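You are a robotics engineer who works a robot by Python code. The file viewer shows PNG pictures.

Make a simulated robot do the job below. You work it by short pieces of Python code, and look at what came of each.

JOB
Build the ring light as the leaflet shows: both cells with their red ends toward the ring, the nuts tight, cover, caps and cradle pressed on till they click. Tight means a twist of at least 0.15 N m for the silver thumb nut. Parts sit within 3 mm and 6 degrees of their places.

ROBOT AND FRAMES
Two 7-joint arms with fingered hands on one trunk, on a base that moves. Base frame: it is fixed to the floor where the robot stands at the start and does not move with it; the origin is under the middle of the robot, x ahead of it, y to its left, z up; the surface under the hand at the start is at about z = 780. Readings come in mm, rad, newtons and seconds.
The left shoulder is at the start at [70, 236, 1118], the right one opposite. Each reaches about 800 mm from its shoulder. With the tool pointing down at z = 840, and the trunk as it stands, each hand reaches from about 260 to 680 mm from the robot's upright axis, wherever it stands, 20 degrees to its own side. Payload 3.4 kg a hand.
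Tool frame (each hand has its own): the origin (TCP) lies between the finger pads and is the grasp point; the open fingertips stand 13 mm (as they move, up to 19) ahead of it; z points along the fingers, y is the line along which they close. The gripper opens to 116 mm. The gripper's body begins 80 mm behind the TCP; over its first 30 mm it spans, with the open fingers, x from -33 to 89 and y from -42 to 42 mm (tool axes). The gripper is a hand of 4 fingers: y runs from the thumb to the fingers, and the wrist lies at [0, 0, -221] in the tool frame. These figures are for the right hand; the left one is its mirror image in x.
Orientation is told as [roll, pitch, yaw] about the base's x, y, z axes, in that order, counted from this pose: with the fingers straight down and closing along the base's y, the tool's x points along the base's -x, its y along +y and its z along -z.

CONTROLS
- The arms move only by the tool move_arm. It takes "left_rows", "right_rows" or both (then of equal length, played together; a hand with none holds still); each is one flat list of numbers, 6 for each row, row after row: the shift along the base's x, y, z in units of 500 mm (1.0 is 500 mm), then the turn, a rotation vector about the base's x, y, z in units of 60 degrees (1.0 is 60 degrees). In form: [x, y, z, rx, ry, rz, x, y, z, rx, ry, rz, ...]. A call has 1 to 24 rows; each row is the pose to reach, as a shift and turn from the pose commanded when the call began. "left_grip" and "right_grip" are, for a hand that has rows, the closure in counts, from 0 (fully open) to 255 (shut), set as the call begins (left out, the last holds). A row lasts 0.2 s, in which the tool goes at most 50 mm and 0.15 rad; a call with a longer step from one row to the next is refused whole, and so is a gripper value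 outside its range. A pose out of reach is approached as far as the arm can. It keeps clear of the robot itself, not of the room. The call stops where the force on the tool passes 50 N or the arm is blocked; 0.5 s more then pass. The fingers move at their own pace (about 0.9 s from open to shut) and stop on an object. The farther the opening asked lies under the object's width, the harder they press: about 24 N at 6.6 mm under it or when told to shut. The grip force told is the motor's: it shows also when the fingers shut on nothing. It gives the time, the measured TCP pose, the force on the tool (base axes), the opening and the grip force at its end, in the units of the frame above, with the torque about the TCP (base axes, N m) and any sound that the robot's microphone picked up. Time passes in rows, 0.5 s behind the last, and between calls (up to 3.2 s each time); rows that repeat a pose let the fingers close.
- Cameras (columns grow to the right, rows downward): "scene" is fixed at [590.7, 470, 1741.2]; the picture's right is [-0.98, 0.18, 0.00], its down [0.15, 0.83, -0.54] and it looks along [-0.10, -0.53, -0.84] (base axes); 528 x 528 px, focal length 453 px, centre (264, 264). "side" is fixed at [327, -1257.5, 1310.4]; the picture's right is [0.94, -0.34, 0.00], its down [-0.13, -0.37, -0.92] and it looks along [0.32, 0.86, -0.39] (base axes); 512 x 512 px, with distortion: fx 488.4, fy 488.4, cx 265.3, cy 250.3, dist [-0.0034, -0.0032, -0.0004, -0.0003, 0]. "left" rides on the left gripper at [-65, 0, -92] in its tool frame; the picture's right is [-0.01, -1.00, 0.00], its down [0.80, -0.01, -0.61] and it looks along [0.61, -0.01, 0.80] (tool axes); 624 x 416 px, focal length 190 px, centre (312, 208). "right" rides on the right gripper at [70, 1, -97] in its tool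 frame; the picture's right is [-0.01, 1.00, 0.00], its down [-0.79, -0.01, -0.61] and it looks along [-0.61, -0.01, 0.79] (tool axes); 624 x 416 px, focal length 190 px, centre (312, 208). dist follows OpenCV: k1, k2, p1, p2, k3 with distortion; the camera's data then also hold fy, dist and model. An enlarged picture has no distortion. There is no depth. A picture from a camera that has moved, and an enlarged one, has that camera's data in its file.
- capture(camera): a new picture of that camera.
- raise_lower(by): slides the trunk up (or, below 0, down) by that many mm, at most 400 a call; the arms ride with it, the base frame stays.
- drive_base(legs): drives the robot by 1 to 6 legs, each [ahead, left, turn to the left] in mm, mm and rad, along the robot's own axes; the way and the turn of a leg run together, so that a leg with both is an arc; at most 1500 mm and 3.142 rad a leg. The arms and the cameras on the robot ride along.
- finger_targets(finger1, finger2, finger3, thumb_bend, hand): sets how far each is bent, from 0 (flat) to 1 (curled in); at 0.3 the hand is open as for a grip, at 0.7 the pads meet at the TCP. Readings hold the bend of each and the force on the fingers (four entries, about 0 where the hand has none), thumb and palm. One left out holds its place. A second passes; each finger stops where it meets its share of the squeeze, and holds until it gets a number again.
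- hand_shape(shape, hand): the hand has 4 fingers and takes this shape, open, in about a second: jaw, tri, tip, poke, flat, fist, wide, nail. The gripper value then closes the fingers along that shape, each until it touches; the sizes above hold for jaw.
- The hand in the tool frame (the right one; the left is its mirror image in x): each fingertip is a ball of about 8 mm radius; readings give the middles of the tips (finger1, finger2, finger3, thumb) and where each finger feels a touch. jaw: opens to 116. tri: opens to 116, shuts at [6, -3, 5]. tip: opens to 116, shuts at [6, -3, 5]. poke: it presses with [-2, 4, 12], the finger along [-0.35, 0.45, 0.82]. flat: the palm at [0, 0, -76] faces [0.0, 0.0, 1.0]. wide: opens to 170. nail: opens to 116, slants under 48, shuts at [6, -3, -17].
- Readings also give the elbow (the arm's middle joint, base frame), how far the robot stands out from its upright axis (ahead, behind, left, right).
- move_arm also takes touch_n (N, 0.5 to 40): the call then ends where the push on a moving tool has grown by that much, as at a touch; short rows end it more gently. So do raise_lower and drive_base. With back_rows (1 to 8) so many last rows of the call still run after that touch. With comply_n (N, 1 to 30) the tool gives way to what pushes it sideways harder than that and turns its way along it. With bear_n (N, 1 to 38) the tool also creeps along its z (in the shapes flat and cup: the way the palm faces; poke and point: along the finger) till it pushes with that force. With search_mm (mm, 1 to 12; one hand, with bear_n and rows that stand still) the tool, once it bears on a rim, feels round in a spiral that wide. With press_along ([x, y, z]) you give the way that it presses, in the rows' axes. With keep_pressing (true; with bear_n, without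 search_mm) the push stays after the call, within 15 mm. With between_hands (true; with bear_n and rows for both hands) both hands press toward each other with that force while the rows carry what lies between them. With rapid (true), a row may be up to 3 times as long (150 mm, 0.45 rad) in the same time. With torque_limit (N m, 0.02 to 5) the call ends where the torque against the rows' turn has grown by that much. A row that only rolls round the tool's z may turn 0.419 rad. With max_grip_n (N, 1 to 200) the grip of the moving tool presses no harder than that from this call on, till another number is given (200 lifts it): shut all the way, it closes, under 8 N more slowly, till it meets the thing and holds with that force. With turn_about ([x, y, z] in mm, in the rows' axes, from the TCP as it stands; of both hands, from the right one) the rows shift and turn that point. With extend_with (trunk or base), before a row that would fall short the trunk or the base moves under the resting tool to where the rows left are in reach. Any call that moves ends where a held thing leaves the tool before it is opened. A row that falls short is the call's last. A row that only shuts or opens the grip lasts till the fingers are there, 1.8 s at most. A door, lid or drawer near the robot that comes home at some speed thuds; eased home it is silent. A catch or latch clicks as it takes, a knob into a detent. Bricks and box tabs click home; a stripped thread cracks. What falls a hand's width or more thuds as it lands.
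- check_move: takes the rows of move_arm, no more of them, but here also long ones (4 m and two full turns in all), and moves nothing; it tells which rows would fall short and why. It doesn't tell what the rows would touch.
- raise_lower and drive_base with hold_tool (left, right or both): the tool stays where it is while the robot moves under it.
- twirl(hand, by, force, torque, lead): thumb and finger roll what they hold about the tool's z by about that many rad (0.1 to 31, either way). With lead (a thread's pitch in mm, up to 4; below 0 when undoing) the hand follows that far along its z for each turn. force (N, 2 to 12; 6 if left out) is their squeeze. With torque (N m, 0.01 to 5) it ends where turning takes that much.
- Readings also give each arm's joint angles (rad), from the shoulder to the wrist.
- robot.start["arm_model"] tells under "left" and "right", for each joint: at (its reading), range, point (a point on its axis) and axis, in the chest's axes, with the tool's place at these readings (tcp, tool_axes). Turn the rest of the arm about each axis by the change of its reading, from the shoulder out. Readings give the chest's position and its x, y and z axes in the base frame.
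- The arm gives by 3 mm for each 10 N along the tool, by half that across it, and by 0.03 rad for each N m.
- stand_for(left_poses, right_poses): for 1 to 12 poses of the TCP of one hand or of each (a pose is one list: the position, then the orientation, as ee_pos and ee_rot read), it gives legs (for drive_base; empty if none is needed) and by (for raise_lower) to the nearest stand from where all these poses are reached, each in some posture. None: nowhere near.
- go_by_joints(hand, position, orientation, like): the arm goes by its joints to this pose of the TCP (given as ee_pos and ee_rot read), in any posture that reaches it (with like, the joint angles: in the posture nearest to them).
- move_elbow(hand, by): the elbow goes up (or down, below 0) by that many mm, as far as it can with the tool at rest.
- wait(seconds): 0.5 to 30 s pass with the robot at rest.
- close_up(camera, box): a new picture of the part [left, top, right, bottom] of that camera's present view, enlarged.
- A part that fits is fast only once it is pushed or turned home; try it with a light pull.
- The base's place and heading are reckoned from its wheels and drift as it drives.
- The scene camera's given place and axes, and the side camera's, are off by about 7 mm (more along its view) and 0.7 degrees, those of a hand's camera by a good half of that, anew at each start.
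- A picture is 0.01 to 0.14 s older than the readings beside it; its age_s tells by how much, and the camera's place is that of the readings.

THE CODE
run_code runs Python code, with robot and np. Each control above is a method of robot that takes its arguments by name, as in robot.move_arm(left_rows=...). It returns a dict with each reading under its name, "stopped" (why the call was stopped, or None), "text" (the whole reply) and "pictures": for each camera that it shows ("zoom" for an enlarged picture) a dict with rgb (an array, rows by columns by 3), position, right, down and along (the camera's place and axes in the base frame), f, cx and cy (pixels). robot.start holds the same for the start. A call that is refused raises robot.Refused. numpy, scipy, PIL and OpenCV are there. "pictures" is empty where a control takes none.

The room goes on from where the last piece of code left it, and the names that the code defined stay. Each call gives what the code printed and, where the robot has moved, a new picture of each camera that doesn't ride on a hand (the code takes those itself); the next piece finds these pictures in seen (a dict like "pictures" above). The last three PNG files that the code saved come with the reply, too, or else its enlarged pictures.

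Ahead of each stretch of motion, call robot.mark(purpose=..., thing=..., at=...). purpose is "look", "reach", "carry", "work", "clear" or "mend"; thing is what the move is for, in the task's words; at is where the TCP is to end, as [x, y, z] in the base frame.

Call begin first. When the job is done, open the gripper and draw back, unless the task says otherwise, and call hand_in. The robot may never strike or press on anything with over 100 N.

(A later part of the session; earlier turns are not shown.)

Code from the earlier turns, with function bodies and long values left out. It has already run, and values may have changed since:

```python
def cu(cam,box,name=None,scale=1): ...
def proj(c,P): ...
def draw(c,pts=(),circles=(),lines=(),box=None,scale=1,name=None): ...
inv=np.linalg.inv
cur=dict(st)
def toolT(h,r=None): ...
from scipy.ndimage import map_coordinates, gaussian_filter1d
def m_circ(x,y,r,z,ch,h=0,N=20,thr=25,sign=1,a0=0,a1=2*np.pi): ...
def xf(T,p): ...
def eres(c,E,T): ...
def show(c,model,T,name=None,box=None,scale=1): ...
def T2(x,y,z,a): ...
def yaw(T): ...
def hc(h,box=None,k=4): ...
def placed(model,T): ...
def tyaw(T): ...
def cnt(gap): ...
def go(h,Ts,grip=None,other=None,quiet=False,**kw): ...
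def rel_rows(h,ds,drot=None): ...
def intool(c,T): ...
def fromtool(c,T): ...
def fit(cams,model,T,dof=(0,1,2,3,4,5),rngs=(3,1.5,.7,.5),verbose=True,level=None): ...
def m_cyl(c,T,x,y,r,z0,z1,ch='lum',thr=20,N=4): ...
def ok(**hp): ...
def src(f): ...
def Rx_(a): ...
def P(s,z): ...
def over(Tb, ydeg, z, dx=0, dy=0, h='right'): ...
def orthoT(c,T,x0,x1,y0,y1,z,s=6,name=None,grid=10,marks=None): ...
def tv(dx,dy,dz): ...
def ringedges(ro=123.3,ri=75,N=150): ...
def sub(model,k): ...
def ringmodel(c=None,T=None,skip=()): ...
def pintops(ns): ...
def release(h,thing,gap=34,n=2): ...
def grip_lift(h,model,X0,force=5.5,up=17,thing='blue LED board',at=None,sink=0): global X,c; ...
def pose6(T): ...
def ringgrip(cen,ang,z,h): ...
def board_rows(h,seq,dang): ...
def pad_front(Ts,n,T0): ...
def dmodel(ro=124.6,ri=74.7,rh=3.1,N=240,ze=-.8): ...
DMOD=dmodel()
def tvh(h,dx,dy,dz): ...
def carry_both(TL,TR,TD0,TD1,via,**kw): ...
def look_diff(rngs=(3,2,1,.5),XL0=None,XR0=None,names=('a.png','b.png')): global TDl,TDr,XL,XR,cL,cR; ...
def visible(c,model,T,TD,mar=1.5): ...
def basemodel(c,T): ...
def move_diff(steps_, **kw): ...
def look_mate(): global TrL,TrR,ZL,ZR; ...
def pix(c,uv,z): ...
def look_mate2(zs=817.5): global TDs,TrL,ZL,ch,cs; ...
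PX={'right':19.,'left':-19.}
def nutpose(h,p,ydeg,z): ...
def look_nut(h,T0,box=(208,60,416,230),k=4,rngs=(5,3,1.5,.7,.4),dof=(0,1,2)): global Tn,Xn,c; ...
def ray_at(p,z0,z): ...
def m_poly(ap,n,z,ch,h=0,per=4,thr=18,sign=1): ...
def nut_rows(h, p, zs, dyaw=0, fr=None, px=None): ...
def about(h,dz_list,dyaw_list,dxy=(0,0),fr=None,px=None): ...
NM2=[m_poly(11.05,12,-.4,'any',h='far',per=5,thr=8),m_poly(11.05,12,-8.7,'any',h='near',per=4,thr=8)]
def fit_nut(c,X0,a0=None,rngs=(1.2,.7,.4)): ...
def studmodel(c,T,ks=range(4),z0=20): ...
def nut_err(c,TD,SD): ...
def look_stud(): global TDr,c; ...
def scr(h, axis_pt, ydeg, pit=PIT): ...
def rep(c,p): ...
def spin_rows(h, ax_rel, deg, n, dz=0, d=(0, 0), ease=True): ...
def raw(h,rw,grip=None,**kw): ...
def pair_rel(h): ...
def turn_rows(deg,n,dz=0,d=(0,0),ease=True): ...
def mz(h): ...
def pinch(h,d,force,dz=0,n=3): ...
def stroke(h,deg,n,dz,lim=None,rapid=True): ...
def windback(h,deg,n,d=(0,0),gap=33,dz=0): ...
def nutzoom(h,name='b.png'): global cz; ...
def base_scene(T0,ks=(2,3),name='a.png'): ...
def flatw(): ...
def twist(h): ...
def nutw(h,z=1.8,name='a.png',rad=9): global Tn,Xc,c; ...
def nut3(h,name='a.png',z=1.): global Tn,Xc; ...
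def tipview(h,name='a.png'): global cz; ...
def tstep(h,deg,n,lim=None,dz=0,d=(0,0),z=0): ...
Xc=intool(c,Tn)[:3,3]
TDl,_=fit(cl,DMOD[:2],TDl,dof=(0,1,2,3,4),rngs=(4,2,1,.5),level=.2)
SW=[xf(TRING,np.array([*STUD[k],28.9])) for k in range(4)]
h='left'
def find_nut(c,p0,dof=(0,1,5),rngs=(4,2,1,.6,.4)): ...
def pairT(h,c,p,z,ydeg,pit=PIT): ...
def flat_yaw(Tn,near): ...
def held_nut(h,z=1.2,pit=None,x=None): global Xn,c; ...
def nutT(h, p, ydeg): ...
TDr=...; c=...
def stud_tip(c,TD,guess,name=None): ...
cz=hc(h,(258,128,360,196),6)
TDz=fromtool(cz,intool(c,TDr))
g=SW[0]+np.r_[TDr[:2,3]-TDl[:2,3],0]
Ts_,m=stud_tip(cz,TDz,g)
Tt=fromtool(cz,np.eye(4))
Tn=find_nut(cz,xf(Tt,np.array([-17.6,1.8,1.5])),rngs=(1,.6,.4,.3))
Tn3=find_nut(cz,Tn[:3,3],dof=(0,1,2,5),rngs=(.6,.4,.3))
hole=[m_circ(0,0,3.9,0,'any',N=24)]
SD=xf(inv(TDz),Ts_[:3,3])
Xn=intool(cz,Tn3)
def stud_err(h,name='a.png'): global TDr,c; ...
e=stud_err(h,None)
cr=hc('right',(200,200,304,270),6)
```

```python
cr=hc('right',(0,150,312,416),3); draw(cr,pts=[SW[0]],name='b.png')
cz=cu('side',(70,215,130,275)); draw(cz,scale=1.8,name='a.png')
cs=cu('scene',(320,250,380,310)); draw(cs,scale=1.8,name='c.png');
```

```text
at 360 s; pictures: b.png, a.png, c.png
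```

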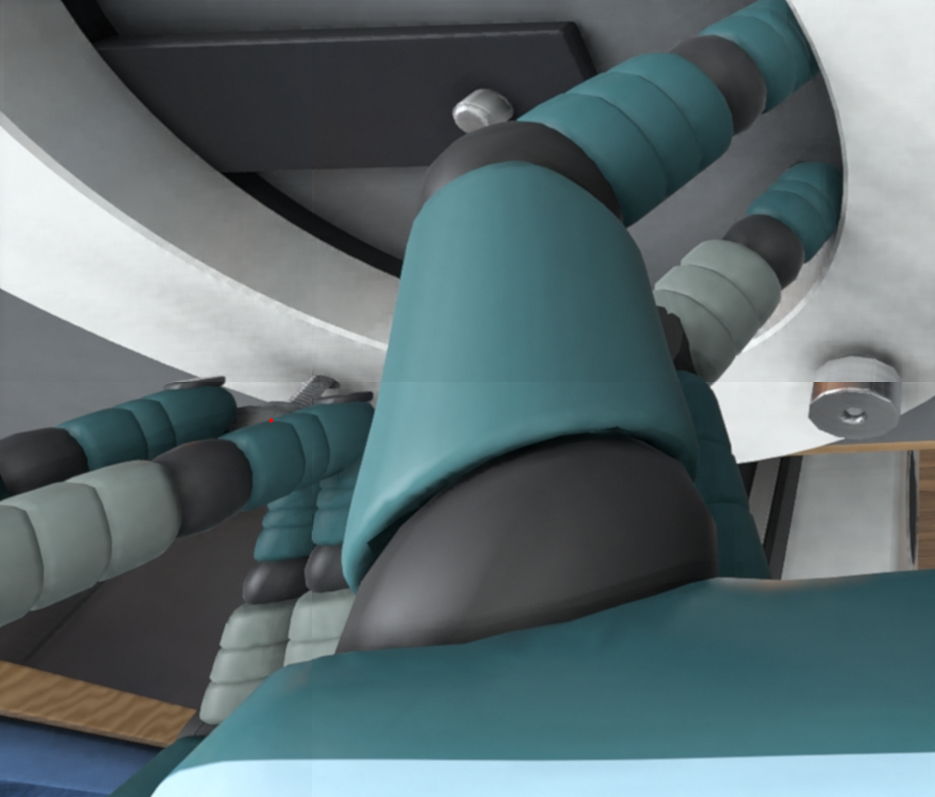

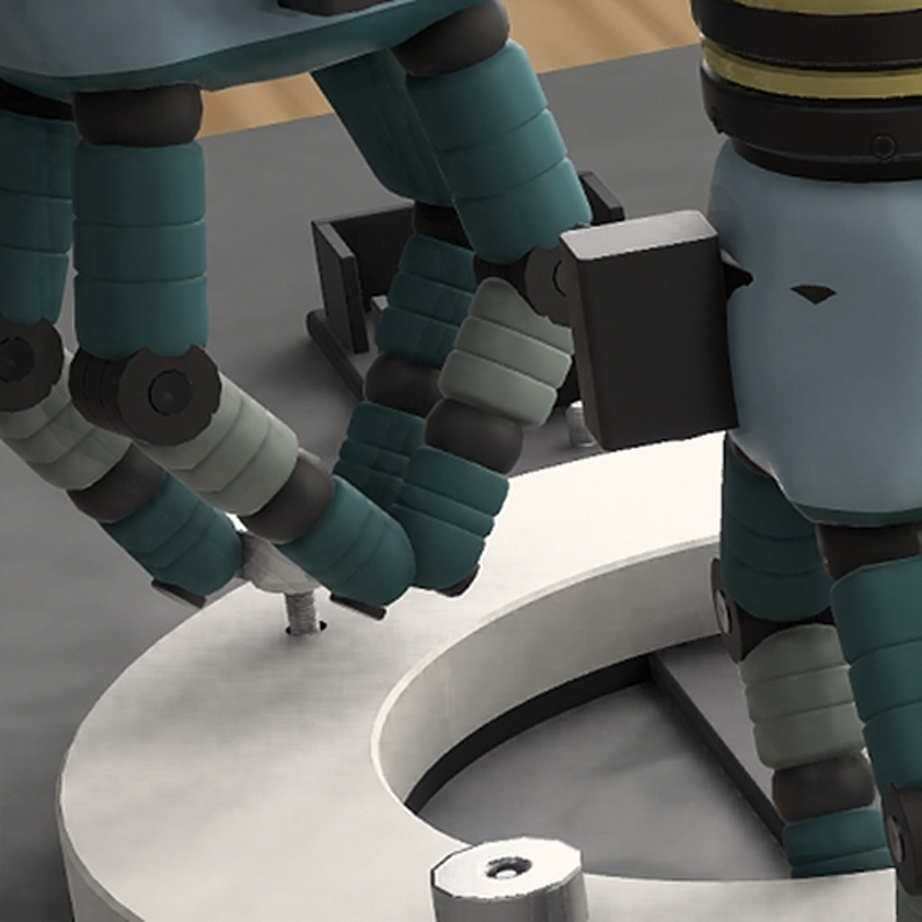

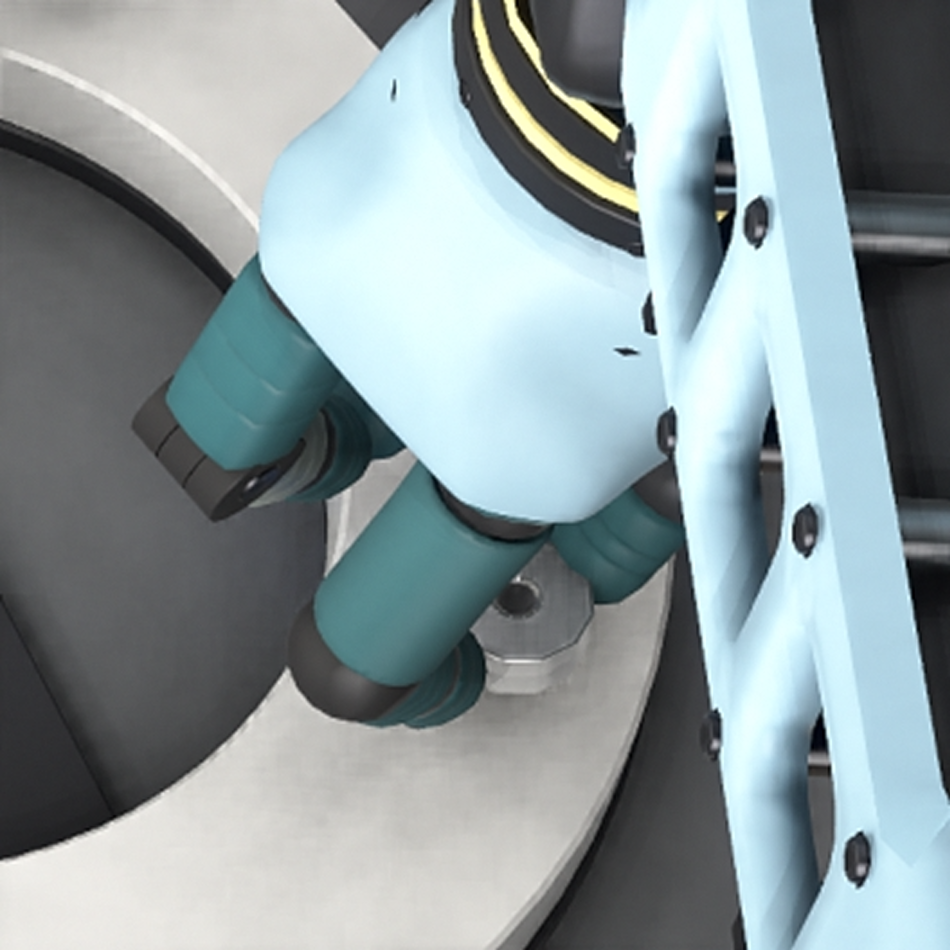

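```python
r=go(h,rel_rows(h,[[.5,.4,-.5],[.5,.4,-2],[.5,.4,-3.5],[.5,.4,-5],[.5,.4,-8],[.5,.4,-11.5]]),touch_n=4.5); e=stud_err(h,None); tipview(h,'a.png')
cz=cu('side',(70,215,130,275)); draw(cz,box=(80,200,280,400),scale=3,name='b.png');
```

```text
t 362.4 stopped: stopped in row 6 (left hand): the force on the tool changed by as much as was asked; the commanded pose now lies on the row's line, as far along as the tool got ['stops so far: 1, the hardest at 78 N']
  left [312.7, -17.7, 821.0] [  0.11   6.65 115.79] F [0.3, 0.2, 1.8] M [0.08, -0.01, 0.01] gap 10.5 grip 9.7 ff [7.6, 0.1, 0.0, 0.0, 8.2, 0.0] touch [[-18.9, 12.5, 2.7], None, None, [-19.3, -11.3, 3.7]]
  err [-0.1  2.  -3.5] [-0.05 -0.02 -0.  ] q [0.562, 0.408, -2.016, 2.07, -2.868, 1.381, 2.22] chest z 1324.5
  tips [[-19.2, 14.6, 3.0], [18.3, 4.3, 2.4], [18.4, -3.6, 3.2], [-18.3, -11.8, 4.0]]
  fit [385.8  -62.25 802.39] [-0.12 -0.17  0.  ] n 99 inl 94 med 0.13
  stud tip - nut bottom [0.18 0.76 8.09]
at 362 s; pictures: scene, side, a.png, b.png
```

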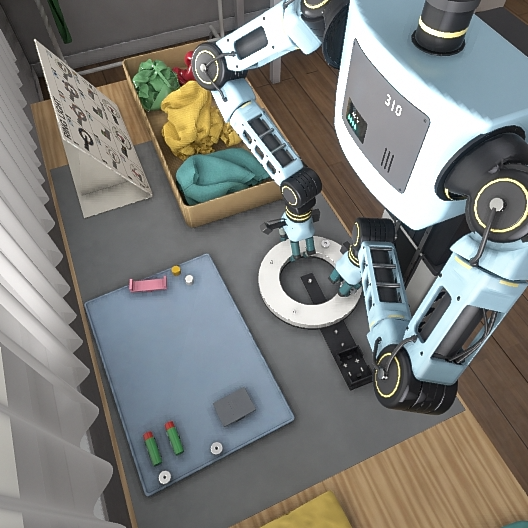

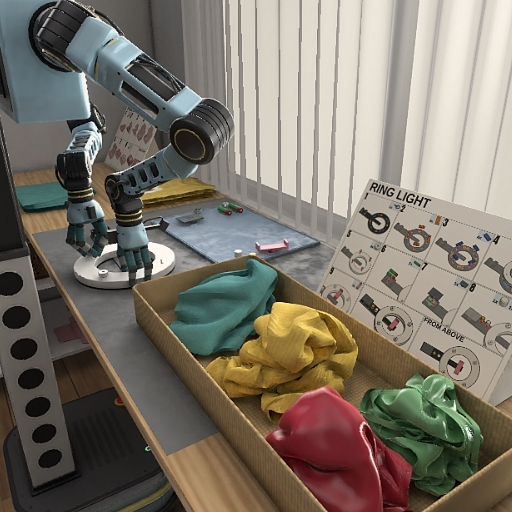

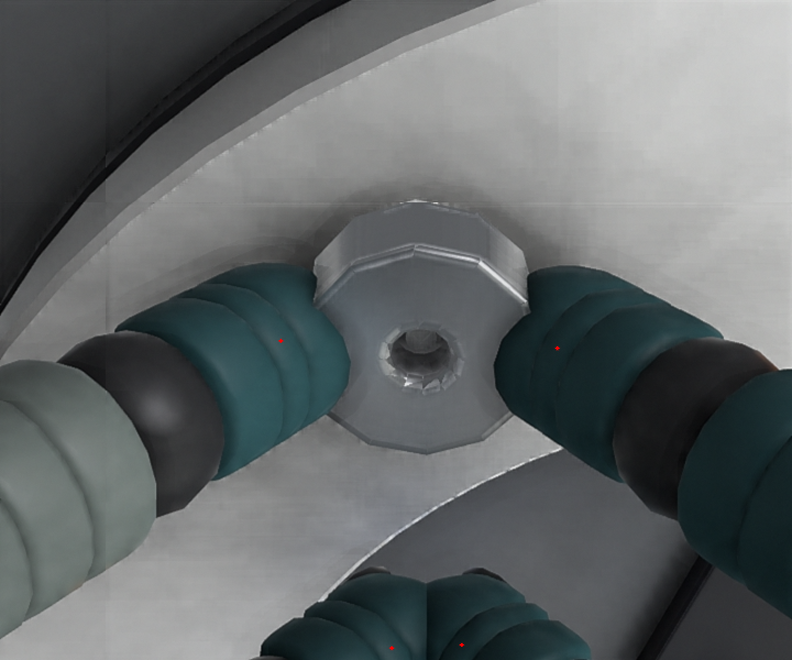

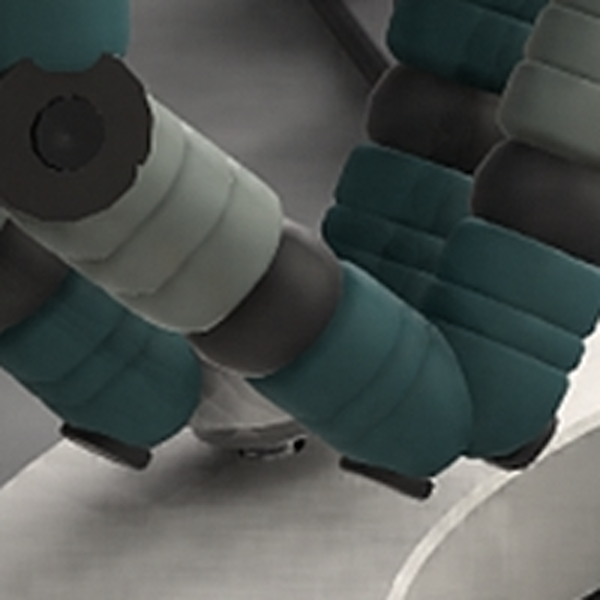

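```python
def stroke2(h,deg,n,dz,axy,lim=None,rapid=True,d=(0,0),**kw):
    if lim is not None: kw['torque_limit']=lim
    y0=tyaw(toolT(h)); ax=toolT(h)[:3,:3]@[axy[0],axy[1],4.3]
    r=raw(h,turn_rows(deg,n,dz,d),turn_about=[float(v) for v in ax],rapid=rapid,**kw)
    F=np.array(r[h+'_contact_force']); ax=toolT(h)[:3,:3]@[axy[0],axy[1],4.3]
    print('  twist',round(r[h+'_moment'][2]-np.cross(ax/1000,F)[2],3),'turned (mod 360)',round(np.degrees(y0-tyaw(toolT(h)))%360,1),'Ftool',toolT(h)[:3,:3].T@F); return r
def nutgap(h):
    # height of the nut's underside over the diffuser, from one picture
    global TDr
    c_=hc(h,(104,0,520,330),3); TDr,_=fit(c_,DMOD[:2],TDr,dof=(0,1,2,3,4),rngs=(4,2,1,.5),level=.2,verbose=False)
    cz_=hc(h,(258,128,360,196) if h=='left' else (272,122,374,190),6); S=xf(fromtool(cz_,intool(c_,TDr)),SD)
    T=find_nut(cz_,S+[0,0,2.5],dof=(0,1,2,5),rngs=(2,1,.6,.4,.3)); print('  nut top - stud tip',T[:3,3]-S,'stud in tool',xf(inv(fromtool(cz_,np.eye(4))),S)); return T
p=toolT(h)[:3,3]; robot.mark(purpose='work',thing='silver thumb nut',at=[float(SW[0][0]),float(SW[0][1]),819.])
print(ok(left=[nutT(h,[SW[0][0],SW[0][1],817],y) for y in range(100,-190,-15)]))
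r=stroke2(h,-300,21,-2.2,(-18.8,1.4)); Tn=nutgap(h); tipview(h,'a.png');
```

```text
left hand would fall short: row 12, 13, 14, 15, 16, 17, 18, 19, 20 (row 12: joint 5, 7 at its end (1 is at the shoulder); short by 2.0 mm and 2.635 ra
t 367.2 stopped: None ['stops so far: 1, the hardest at 78 N']
  left [322.5, -1.9, 819.5] [  0.11   6.76 175.73] F [-0.8, 0.0, 2.4] M [-0.01, 0.04, 0.02] gap 10.6 grip 9.8 ff [8.3, 0.1, 0.0, 0.1, 7.9, 0.1] touch [[-19.3, 11.7, 2.7], None, None, [-17.9, -11.7, 4.3]]
  q [1.147, -0.138, -2.531, 2.056, -2.548, 1.199, -2.327] tips [[-19.2, 14.6, 3.0], [18.3, 4.3, 2.4], [18.4, -3.6, 3.2], [-18.3, -11.8, 4.0]]
  twist 0.02 turned (mod 360) 300.1 Ftool [-0.51  0.06 -2.48]
  nut [304.24  -4.17 817.49] flat 16.8 39 46 in tool [-18.9    1.39  -0.2 ]
  nut top - stud tip [-0.24  0.43  3.76] stud in tool [-19.08   1.8    3.57]
at 367 s; pictures: scene, side, a.png
```

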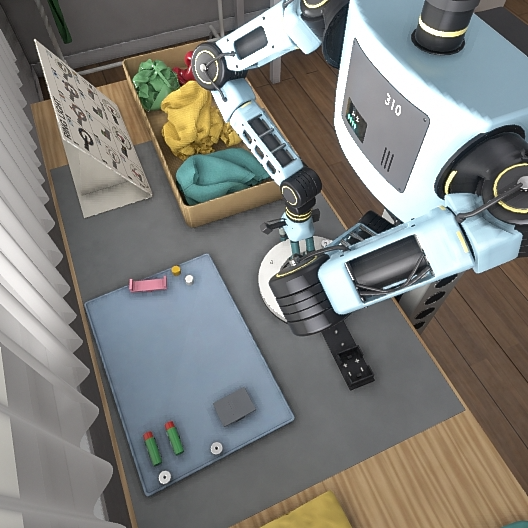

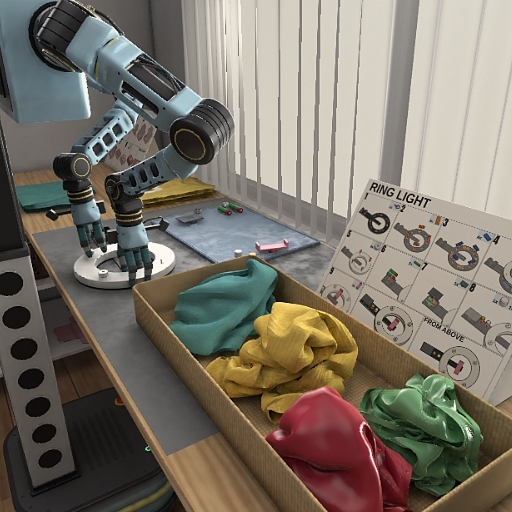

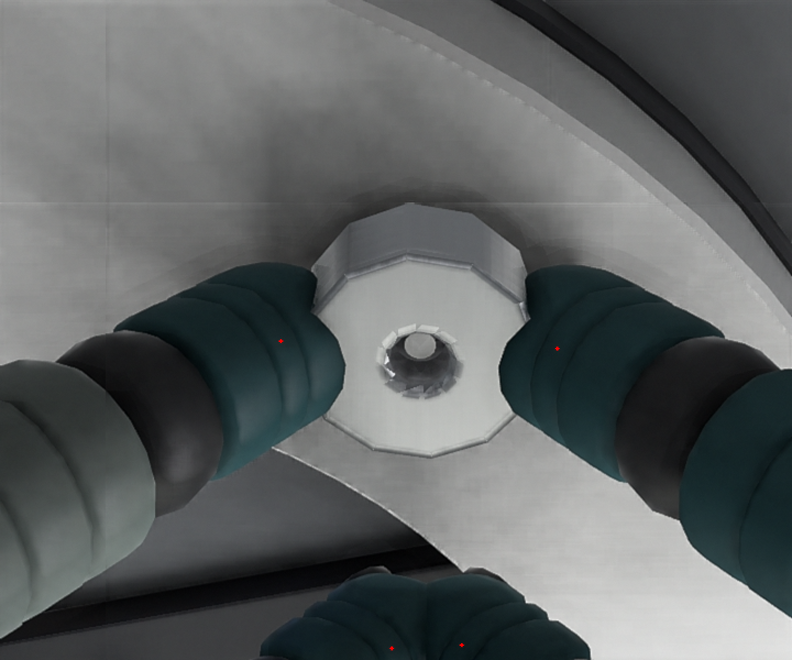

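```python
def tipdepth(cz_,T):
    best=None
    for z in np.arange(-4.5,0.1,.1):
        P=xf(T,np.array([[r_*np.cos(a),r_*np.sin(a),z] for r_ in(1.15,1.85) for a in np.linspace(0,2*np.pi,24,endpoint=False)])); uv=proj(cz_,P)-.5
        v=map_coordinates(cz_['rgb'].astype(np.float32).mean(2),[uv[:,1],uv[:,0]],order=1).reshape(2,24); s=np.abs(v[0]-v[1]).mean()-v[0].std()
        if best is None or s>best[0]: best=(s,z)
    return round(-best[1],2)
def see_nut(h,name='a.png'):
    global TDr,Tn,Xc,Xs
    c_=hc(h,(104,0,520,330),3); TDr,_=fit(c_,DMOD[:2],TDr,dof=(0,1,2,3,4),rngs=(4,2,1,.5),level=.2,verbose=False)
    cz_=hc(h,(258,128,360,196) if h=='left' else (272,122,374,190),6); TDz=fromtool(cz_,intool(c_,TDr)); S=xf(TDz,SD); Tt=fromtool(cz_,np.eye(4))
    Tn=find_nut(cz_,S+[0,0,2.2],dof=(0,1,2,5),rngs=(2,1,.6,.4,.3)); Xc=intool(cz_,Tn)[:3,3]
    tips=np.array(cur[h+'_fingertips'])[[0,3]]; pm=xf(Tt,np.array([PX[h]*.99,MIDL[h],tips[:,2].mean()])); axp=(Tn[:2,3]+S[:2])/2; d=axp-pm[:2]
    print('  nut top - stud tip',Tn[:3,3]-S,'tip depth',tipdepth(cz_,Tn),'| off (base)',d,'off (tool)',(Tt[:3,:3].T@np.r_[d,0])[:2],'| nail over diffuser',round(xf(inv(TDz),pm)[2]-9.6,2),'flat vs pinch',((np.degrees(yaw(Tn)-tyaw(Tt))+15)%30-15).round(1))
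    if name: draw(cz_,pts=list(xf(Tt,tips)),scale=1.3,name=name)
    return d
MIDL={'left':.8,'right':.5}
def windback2(h,deg,n,axy,dz=0,d=(0,0),gap=33):
    ax=toolT(h)[:3,:3]@[axy[0],axy[1],4.3]; rw=np.array(turn_rows(deg,n,0,d)).reshape(-1,6); rw=np.vstack([np.zeros((1,6)),rw]); rw[:,2]=dz/500
    return raw(h,[float(v) for v in rw.ravel()],grip=cnt(gap),turn_about=[float(v) for v in ax],rapid=True)
def pstroke(h,deg,n,dz,axy,d,force=9,pre=2,dz0=0,lim=None,rapid=True):
    ax=toolT(h)[:3,:3]@[axy[0],axy[1],4.3]; y0=tyaw(toolT(h)); rw=np.array(turn_rows(deg,n,dz)).reshape(-1,6); rw=np.vstack([np.zeros((pre,6)),rw]); rw[:,0]=d[0]/500; rw[:,1]=d[1]/500; rw[1:,2]+=dz0/500
    kw={} if lim is None else dict(torque_limit=lim)
    r=raw(h,[float(v) for v in rw.ravel()],grip=255,max_grip_n=force,turn_about=[float(v) for v in ax],rapid=rapid,**kw)
    F=np.array(r[h+'_contact_force']); ax=toolT(h)[:3,:3]@[axy[0],axy[1],4.3]
    print('  twist',round(r[h+'_moment'][2]-np.cross(ax/1000,F)[2],3),'turned (mod 360)',round(np.degrees(y0-tyaw(toolT(h)))%360,1),'Ftool',toolT(h)[:3,:3].T@F); return r
d=see_nut(h,None)
r=windback2(h,325,16,(-18.9,1.2),dz=1.5); d=see_nut(h)
```

```text
nut [304.24  -4.18 817.48] flat 16.7 40 48 in tool [-18.9    1.4   -0.19]
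  nut top - stud tip [-0.24  0.43  3.74] tip depth 2.4 | off (base) [-0.45 -0.77] off (tool) [-0.39  0.8 ] | nail over diffuser 1.84 flat vs pinch -9.0
t 371.2 stopped: None ['stops so far: 1, the hardest at 78 N']
  left [318.8, -11.1, 819.0] [  0.11   6.7  140.83] F [0.6, -0.1, 1.0] M [0.02, 0.0, 0.02] gap 34.6 grip 0.1 ff [0.2, 0.0, 0.0, 0.0, 0.0, 0.1] touch [[-23.3, 27.1, 14.0], None, None, None]
  q [0.641, 0.363, -2.098, 2.065, -2.866, 1.396, 2.747] tips [[-19.2, 25.0, 5.0], [19.5, 25.0, 4.0], [18.3, -24.7, 4.9], [-19.3, -24.2, 4.1]]
  nut [303.26  -2.94 818.65] flat 17.1 37 55 in tool [-18.2    2.02  -0.76]
  nut top - stud tip [-0.48  0.7   4.27] tip depth 3.1 | off (base) [-0.53 -1.27] off (tool) [0.39 1.32] | nail over diffuser 0.67 flat vs pinch -3.7
at 371 s; pictures: scene, side, a.png
```

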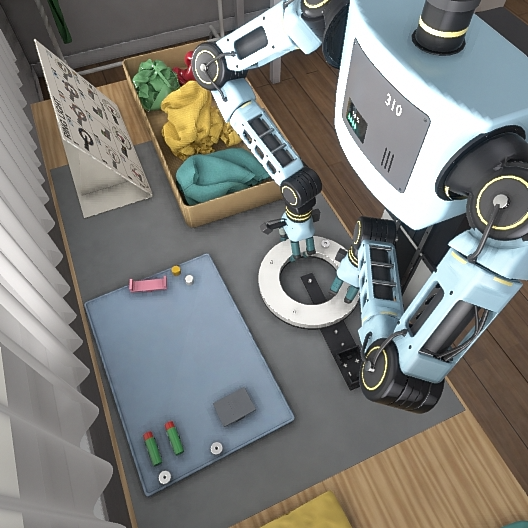

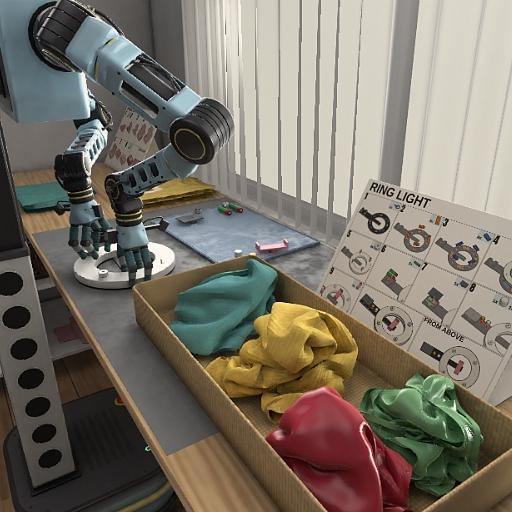

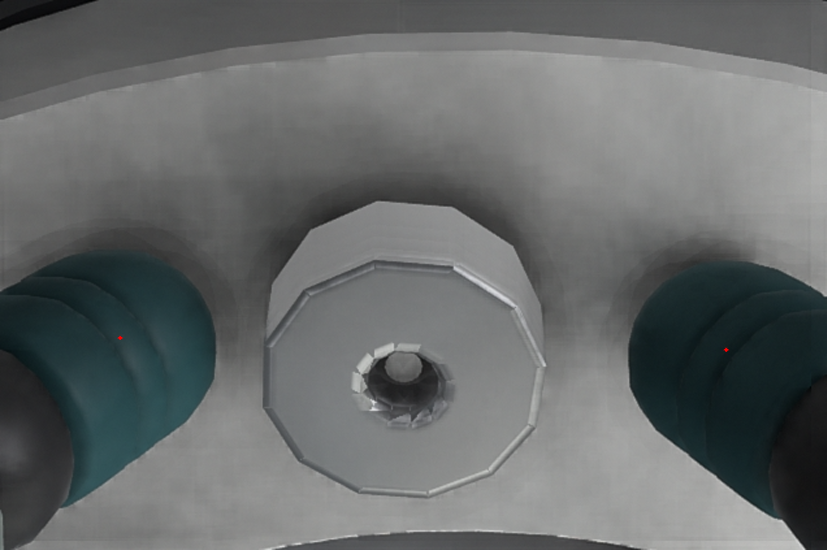

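```python
def pstroke(h,deg,n,dz,axy,d,force=9,pre=2,dz0=0,lim=None,rapid=True):
    ax=toolT(h)[:3,:3]@[axy[0],axy[1],4.3]; y0=tyaw(toolT(h)); rw=np.array(turn_rows(deg,n,dz)).reshape(-1,6); rw=np.vstack([np.zeros((pre,6)),rw]); rw[:,0]=d[0]/500; rw[:,1]=d[1]/500; rw[:,2]+=dz0/500
    kw={} if lim is None else dict(torque_limit=lim)
    r=raw(h,[float(v) for v in rw.ravel()],grip=255,max_grip_n=force,turn_about=[float(v) for v in ax],rapid=rapid,**kw)
    F=np.array(r[h+'_contact_force']); ax=toolT(h)[:3,:3]@[axy[0],axy[1],4.3]
    print('  twist',round(r[h+'_moment'][2]-np.cross(ax/1000,F)[2],3),'turned (mod 360)',round(np.degrees(y0-tyaw(toolT(h)))%360,1),'Ftool',toolT(h)[:3,:3].T@F); return r
r=pstroke(h,-325,21,-1.5,(-18.9,1.2),d*.6,force=7.5,pre=3,dz0=1.2); d=see_nut(h,'a.png')
if abs(Xc[0]+19)<3 and cur['left_finger forces'][0]>2:
    r=windback2(h,325,16,(-18.9,1.2),dz=1.); d=see_nut(h,'b.png')
```

```text
t 376.5 stopped: None ['stops so far: 1, the hardest at 78 N']
  left [322.5, -2.6, 819.0] [ -0.06   6.76 175.61] F [3.6, -1.0, 2.1] M [-0.01, 0.01, 0.04] gap 13.5 grip 7.5 ff [6.8, 0.1, 0.0, 0.1, 6.1, 0.0] touch [[-19.9, 12.2, 4.1], None, None, [-17.5, -10.7, 3.7]]
  q [1.138, -0.126, -2.52, 2.058, -2.548, 1.208, -2.344] tips [[-19.0, 16.9, 4.1], [18.8, 6.8, 3.4], [19.3, -4.2, 4.0], [-18.7, -17.0, 4.5]]
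  twist 0.022 turned (mod 360) 325.2 Ftool [ 3.89  0.72 -1.65]
  nut [302.96  -4.17 817.87] flat 7.6 43 49 in tool [-18.37   1.09   0.4 ]
  nut top - stud tip [-0.1   0.64  3.05] tip depth 1.8 | off (base) [ 0.01 -0.6 ] off (tool) [0.06 0.6 ] | nail over diffuser 0.88 flat vs pinch 12.2
t 380.5 stopped: None ['stops so far: 1, the hardest at 78 N']
  left [317.5, -12.1, 821.3] [  0.29   6.82 140.89] F [0.3, -0.5, -0.6] M [0.03, -0.02, -0.02] gap 33.4 grip 0.0 ff [0.0, 0.0, 0.1, 0.0, 0.0, 0.0] touch None
  q [0.641, 0.363, -2.101, 2.068, -2.868, 1.398, 2.752] tips [[-18.8, 25.2, 4.0], [19.2, 24.6, 5.5], [19.0, -24.9, 5.2], [-19.6, -25.2, 4.8]]
  nut [301.88  -3.11 817.06] flat 8.0 37 54 in tool [-17.87   0.94   0.55]
  nut top - stud tip [-0.39  0.66  3.56] tip depth 1.9 | off (base) [ 0.49 -0.73] off (tool) [0.83 0.26] | nail over diffuser 1.38 flat vs pinch -12.7
at 380 s; pictures: scene, side, a.png, b.png
```

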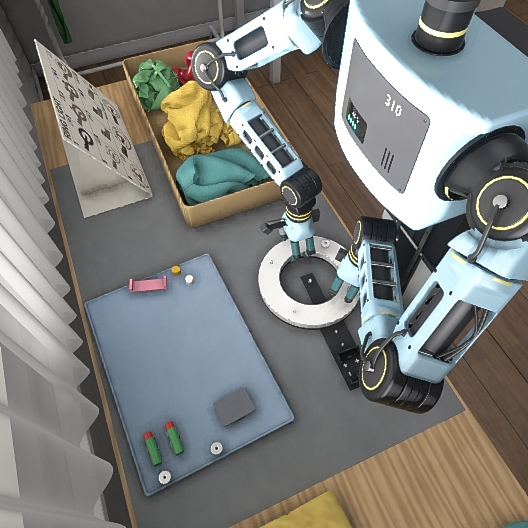

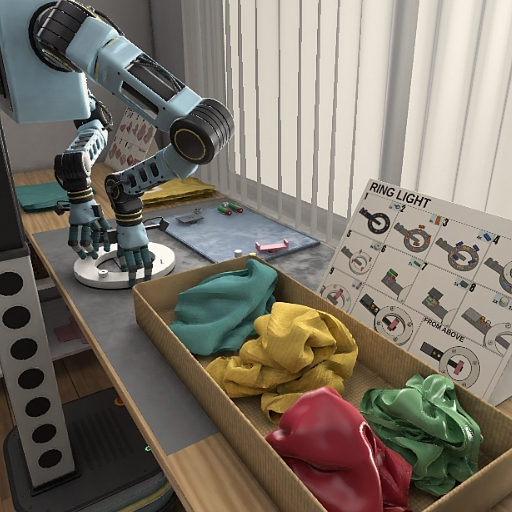

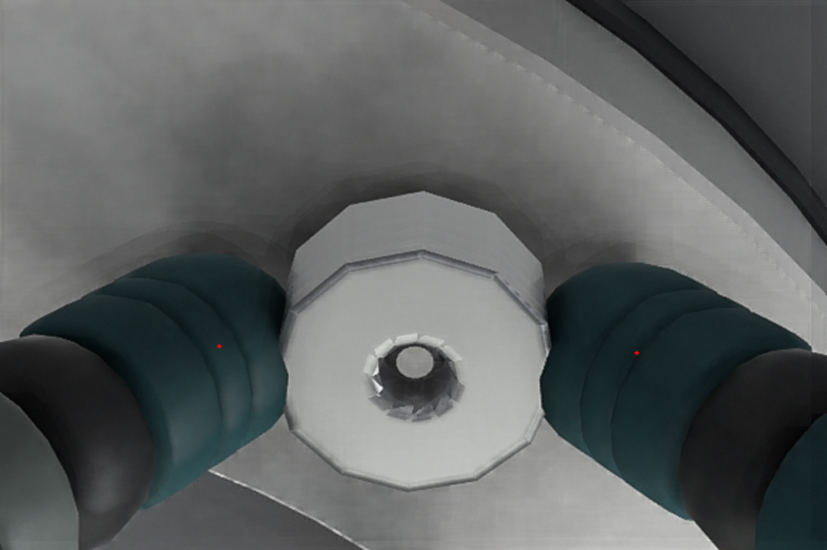

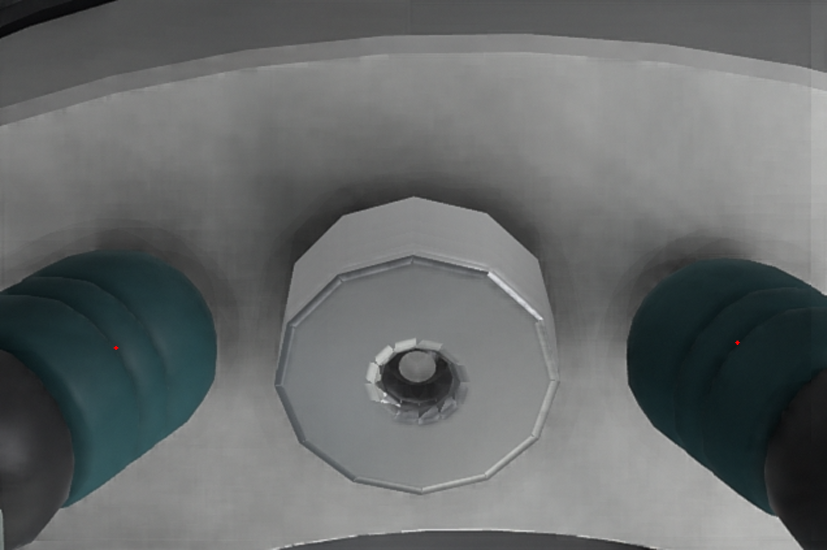

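```python
r=pstroke(h,-325,21,-.8,(-18.9,1.),d*.6,force=7.5,pre=2,dz0=-.3); d=see_nut(h,'a.png')
if abs(Xc[0]+19)<3 and cur['left_finger forces'][0]>2:
    r=windback2(h,325,16,(-18.9,1.),dz=.6); d=see_nut(h,'b.png')
```

```text
t 386.3 stopped: None ['stops so far: 1, the hardest at 78 N']
  left [322.2, -2.0, 820.5] [ -0.06   6.59 175.73] F [2.3, 1.1, 1.6] M [0.07, 0.03, 0.0] gap 11.6 grip 7.3 ff [5.3, 0.0, 0.1, 0.1, 8.9, 0.1] touch [[-18.8, 11.5, 4.4], None, None, [-20.0, -11.5, 6.7]]
  q [1.141, -0.129, -2.52, 2.059, -2.543, 1.206, -2.342] tips [[-19.0, 18.2, 4.2], [18.9, 6.7, 3.2], [19.4, -5.0, 4.0], [-18.7, -16.3, 5.2]]
  twist 0.021 turned (mod 360) 325.2 Ftool [ 2.38 -1.27 -1.33]
  nut [303.94  -2.51 815.72] flat 6.5 42 49 in tool [-19.21   1.55   1.03]
  nut top - stud tip [-0.19  0.5   2.47] tip depth 1.1 | off (base) [-0.78 -0.93] off (tool) [-0.7   0.99] | nail over diffuser 0.62 flat vs pinch 11.0
t 390.9 stopped: None ['stops so far: 1, the hardest at 78 N']
  left [318.8, -11.4, 822.8] [  0.     6.76 140.55] F [0.1, -0.5, 0.3] M [0.02, 0.0, 0.0] gap 32.6 grip 0.0 ff [0.0, 0.1, 0.0, 0.0, 0.8, 0.1] touch [None, None, None, [-22.5, -27.4, 13.5]]
  q [0.646, 0.36, -2.105, 2.065, -2.866, 1.398, 2.749] tips [[-18.7, 24.9, 4.3], [19.1, 25.4, 5.0], [19.5, -24.0, 4.1], [-19.0, -24.7, 4.6]]
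  nut [303.19  -3.82 817.09] flat 6.5 36 54 in tool [-18.71   2.04   0.86]
  nut top - stud tip [-0.37  0.72  2.95] tip depth 1.2 | off (base) [-0.86 -1.11] off (tool) [0.05 1.4 ] | nail over diffuser 1.13 flat vs pinch -14.0
at 391 s; pictures: scene, side, a.png, b.png
```

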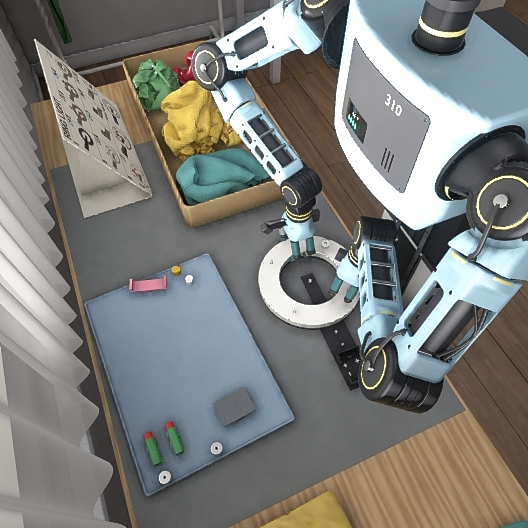

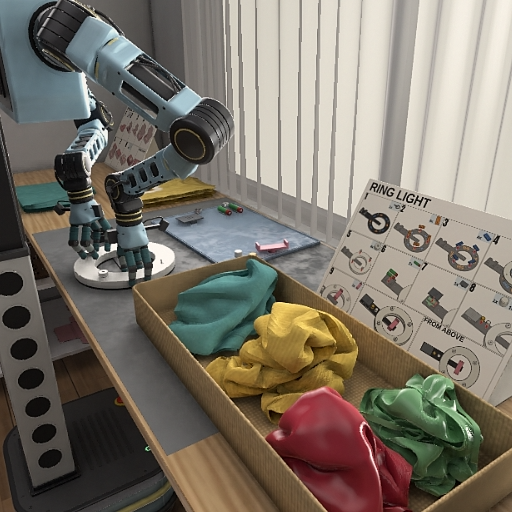

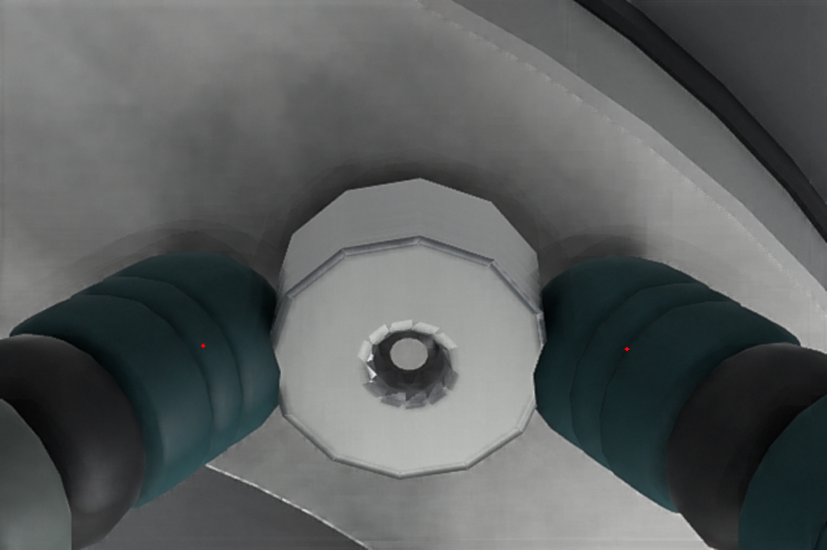

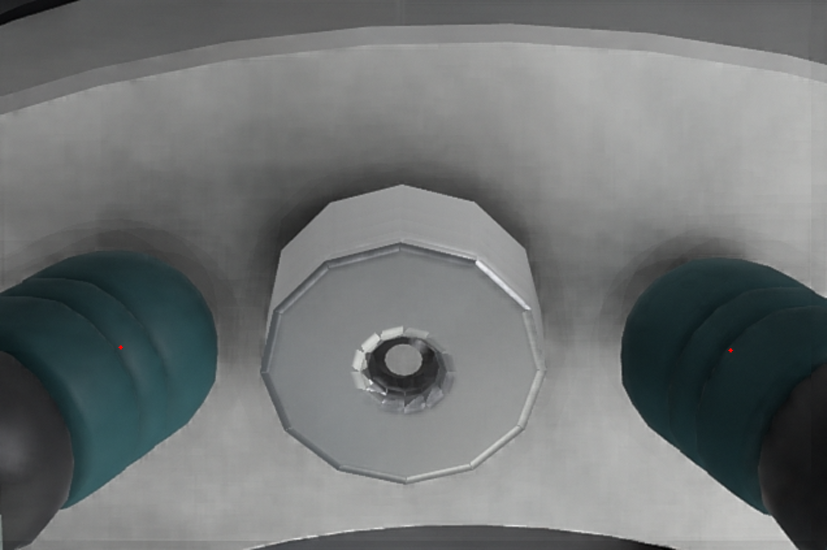

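```python
ax=toolT(h)[:3,:3]@[-18.9,1.,4.3]
r=raw(h,[d[0]*.3/500,d[1]*.3/500,.8/500,0,0,-8/60, d[0]*.7/500,d[1]*.7/500,.8/500,0,0,-16/60],turn_about=[float(v) for v in ax]); d=see_nut(h,'a.png')
```

```text
t 391.8 stopped: None ['stops so far: 1, the hardest at 78 N']
  left [313.8, -17.4, 821.4] [  0.     6.76 124.73] F [-0.7, -0.5, -0.7] M [0.02, 0.0, 0.04] gap 32.6 grip 0.0 ff [0.0, 0.0, 0.0, 0.1, 0.0, 0.0] touch None
  q [0.71, 0.321, -2.159, 2.066, -2.813, 1.353, 2.532] tips [[-18.7, 24.9, 4.3], [19.1, 25.4, 5.0], [19.5, -24.0, 4.1], [-19.0, -24.7, 4.6]]
  nut [301.61  -2.53 817.74] flat 6.9 41 52 in tool [-19.52   0.06   0.51]
  nut top - stud tip [-0.65  1.17  4.08] tip depth 1.6 | off (base) [0.27 0.8 ] off (tool) [-0.5  -0.68] | nail over diffuser 2.01 flat vs pinch 2.3
at 392 s; pictures: scene, side, a.png
```

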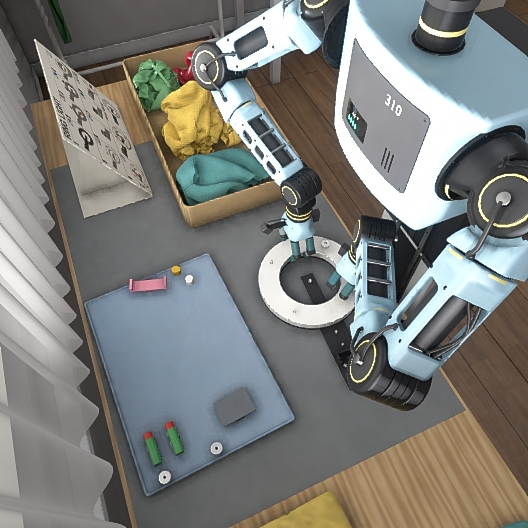

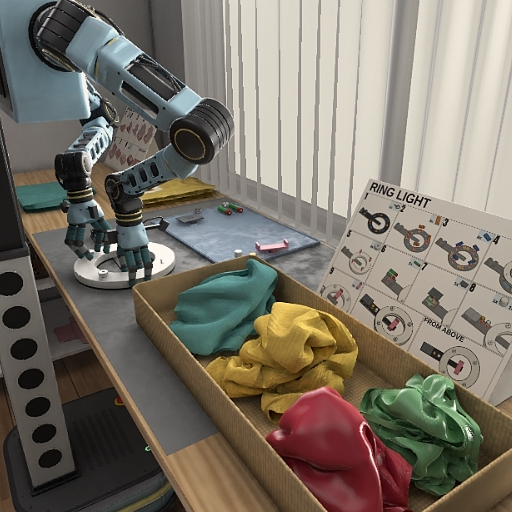

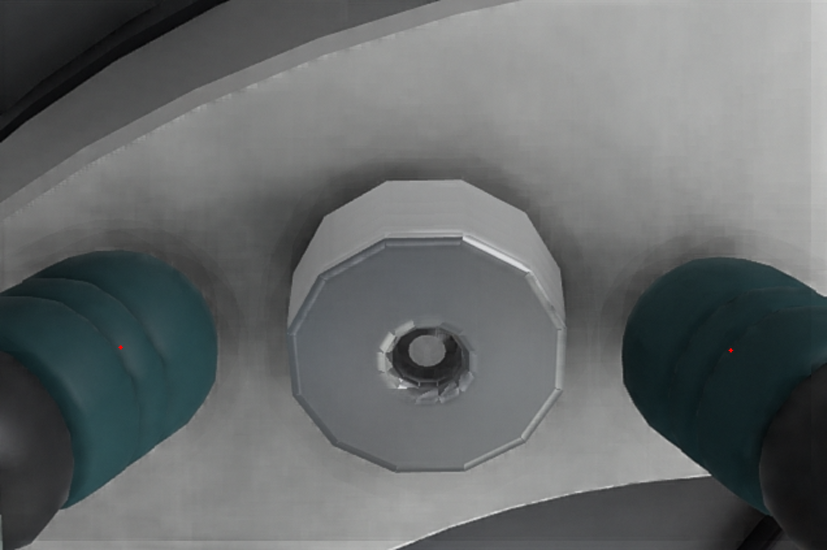

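```python
def twist2(h,axy):
    F=np.array(cur[h+'_contact_force']); ax=toolT(h)[:3,:3]@[axy[0],axy[1],4.3]; return round(cur[h+'_moment'][2]-np.cross(ax/1000,F)[2],3)
def final_turn(h,n,step,axy,lim=None,d=(0,0),pre=(),dz=0,force=None):
    ax=toolT(h)[:3,:3]@[axy[0],axy[1],4.3]; y0=tyaw(toolT(h)); z0=pre[-1] if len(pre) else 0
    rw=[[d[0]/500,d[1]/500,z/500,0,0,0] for z in pre]+[[d[0]/500,d[1]/500,(z0+dz*(i+1)/n)/500,0,0,-step*(i+1)/60] for i in range(n)]
    kw={} if lim is None else dict(torque_limit=lim)
    if force: kw.update(grip=255,max_grip_n=force)
    r=raw(h,[float(v) for v in np.ravel(rw)],turn_about=[float(v) for v in ax],**kw)
    print('  TWIST',twist2(h,axy),'turned',round(np.degrees(y0-tyaw(toolT(h)))%360,1),'yaw',round(np.degrees(tyaw(toolT(h))),1),'Ftool',toolT(h)[:3,:3].T@np.array(r[h+'_contact_force'])); return r
AXY=(-19.,.8)
r=final_turn(h,21,7.,AXY,lim=.1,d=d*.7,pre=(0,-1,-2),dz=-.7,force=16); d=see_nut(h,'a.png')
```

```text
t 397.4 stopped: stopped in row 15 (left hand): the torque grew by the amount asked; the commanded pose is now the measured one ['stops so far: 1, the hardest at 78 N']
  left [290.0, -16.1, 819.2] [ 0.74  6.7  50.13] F [-0.4, -1.9, 0.7] M [0.04, 0.02, -0.05] gap 14.6 grip 16.4 ff [15.4, 0.0, 0.1, 0.0, 14.8, 0.0] touch [[-20.0, 12.1, 5.3], None, None, [-18.8, -11.3, 2.7]]
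  q [1.054, 0.028, -2.426, 2.047, -2.48, 1.082, 1.534] tips [[-19.0, 15.9, 3.7], [19.5, 3.8, 4.0], [18.8, -6.3, 4.4], [-18.3, -15.8, 3.4]]
  TWIST -0.035 turned 74.6 yaw 50.1 Ftool [ 1.78 -0.9  -0.51]
  nut [302.07   0.76 814.07] flat 3.9 41 48 in tool [-19.34   0.62   1.2 ]
  nut top - stud tip [-0.16  0.19  1.16] tip depth 0.7 | off (base) [0.75 0.39] off (tool) [-0.78 -0.33] | nail over diffuser 0.64 flat vs pinch 13.9
at 397 s; pictures: scene, side, a.png
```

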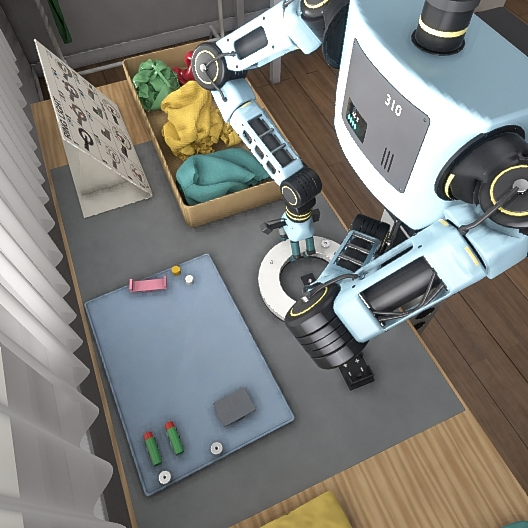

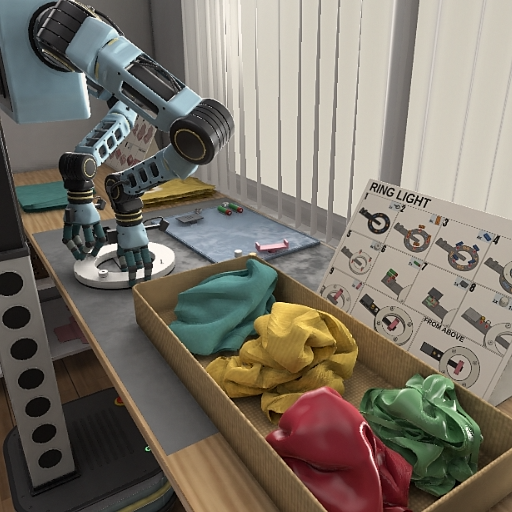

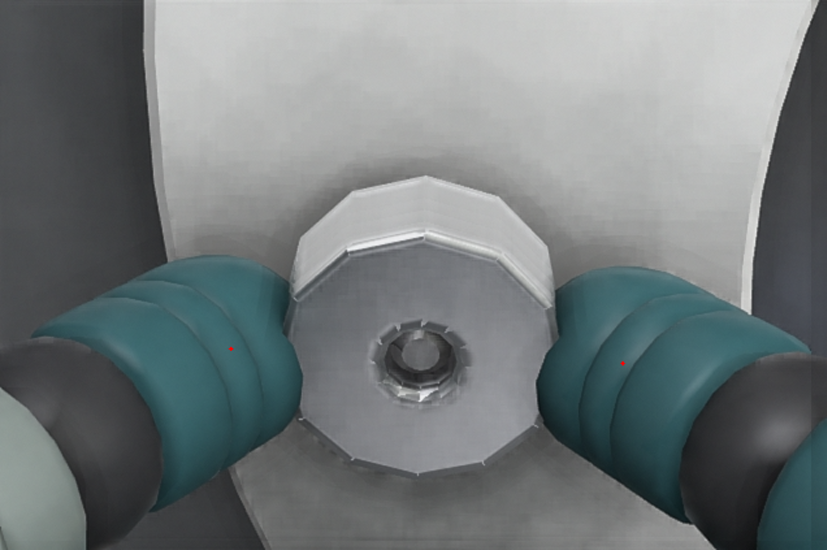

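```python
r=final_turn(h,3,14/3,AXY,pre=(-1.,),dz=-.6); d=see_nut(h,'a.png')
```

```text
t 398.8 stopped: None ['stops so far: 1, the hardest at 78 N']
  left [286.3, -13.1, 819.2] [ 0.57  6.65 36.61] F [-2.7, -1.0, 6.7] M [0.15, -0.05, 0.08] gap 14.6 grip 15.3 ff [21.1, 0.0, 0.0, 0.1, 15.1, 0.0] touch [[-21.6, 12.9, 6.2], None, None, [-20.0, -10.6, 2.6]]
  q [1.094, -0.023, -2.456, 2.044, -2.429, 1.051, 1.333] tips [[-19.0, 15.9, 3.7], [19.5, 3.8, 4.0], [18.8, -6.3, 4.4], [-19.5, -16.5, 3.3]]
  TWIST 0.063 turned 13.5 yaw 36.6 Ftool [ 3.52  0.87 -6.33]
  nut [301.47  -1.2  814.9 ] flat 22.6 37 49 in tool [-19.92   0.52   0.85]
  nut top - stud tip [-0.2   0.21  1.26] tip depth 0.7 | off (base) [1.42 0.49] off (tool) [-1.42 -0.45] | nail over diffuser 0.52 flat vs pinch -13.8
at 399 s; pictures: scene, side, a.png
```

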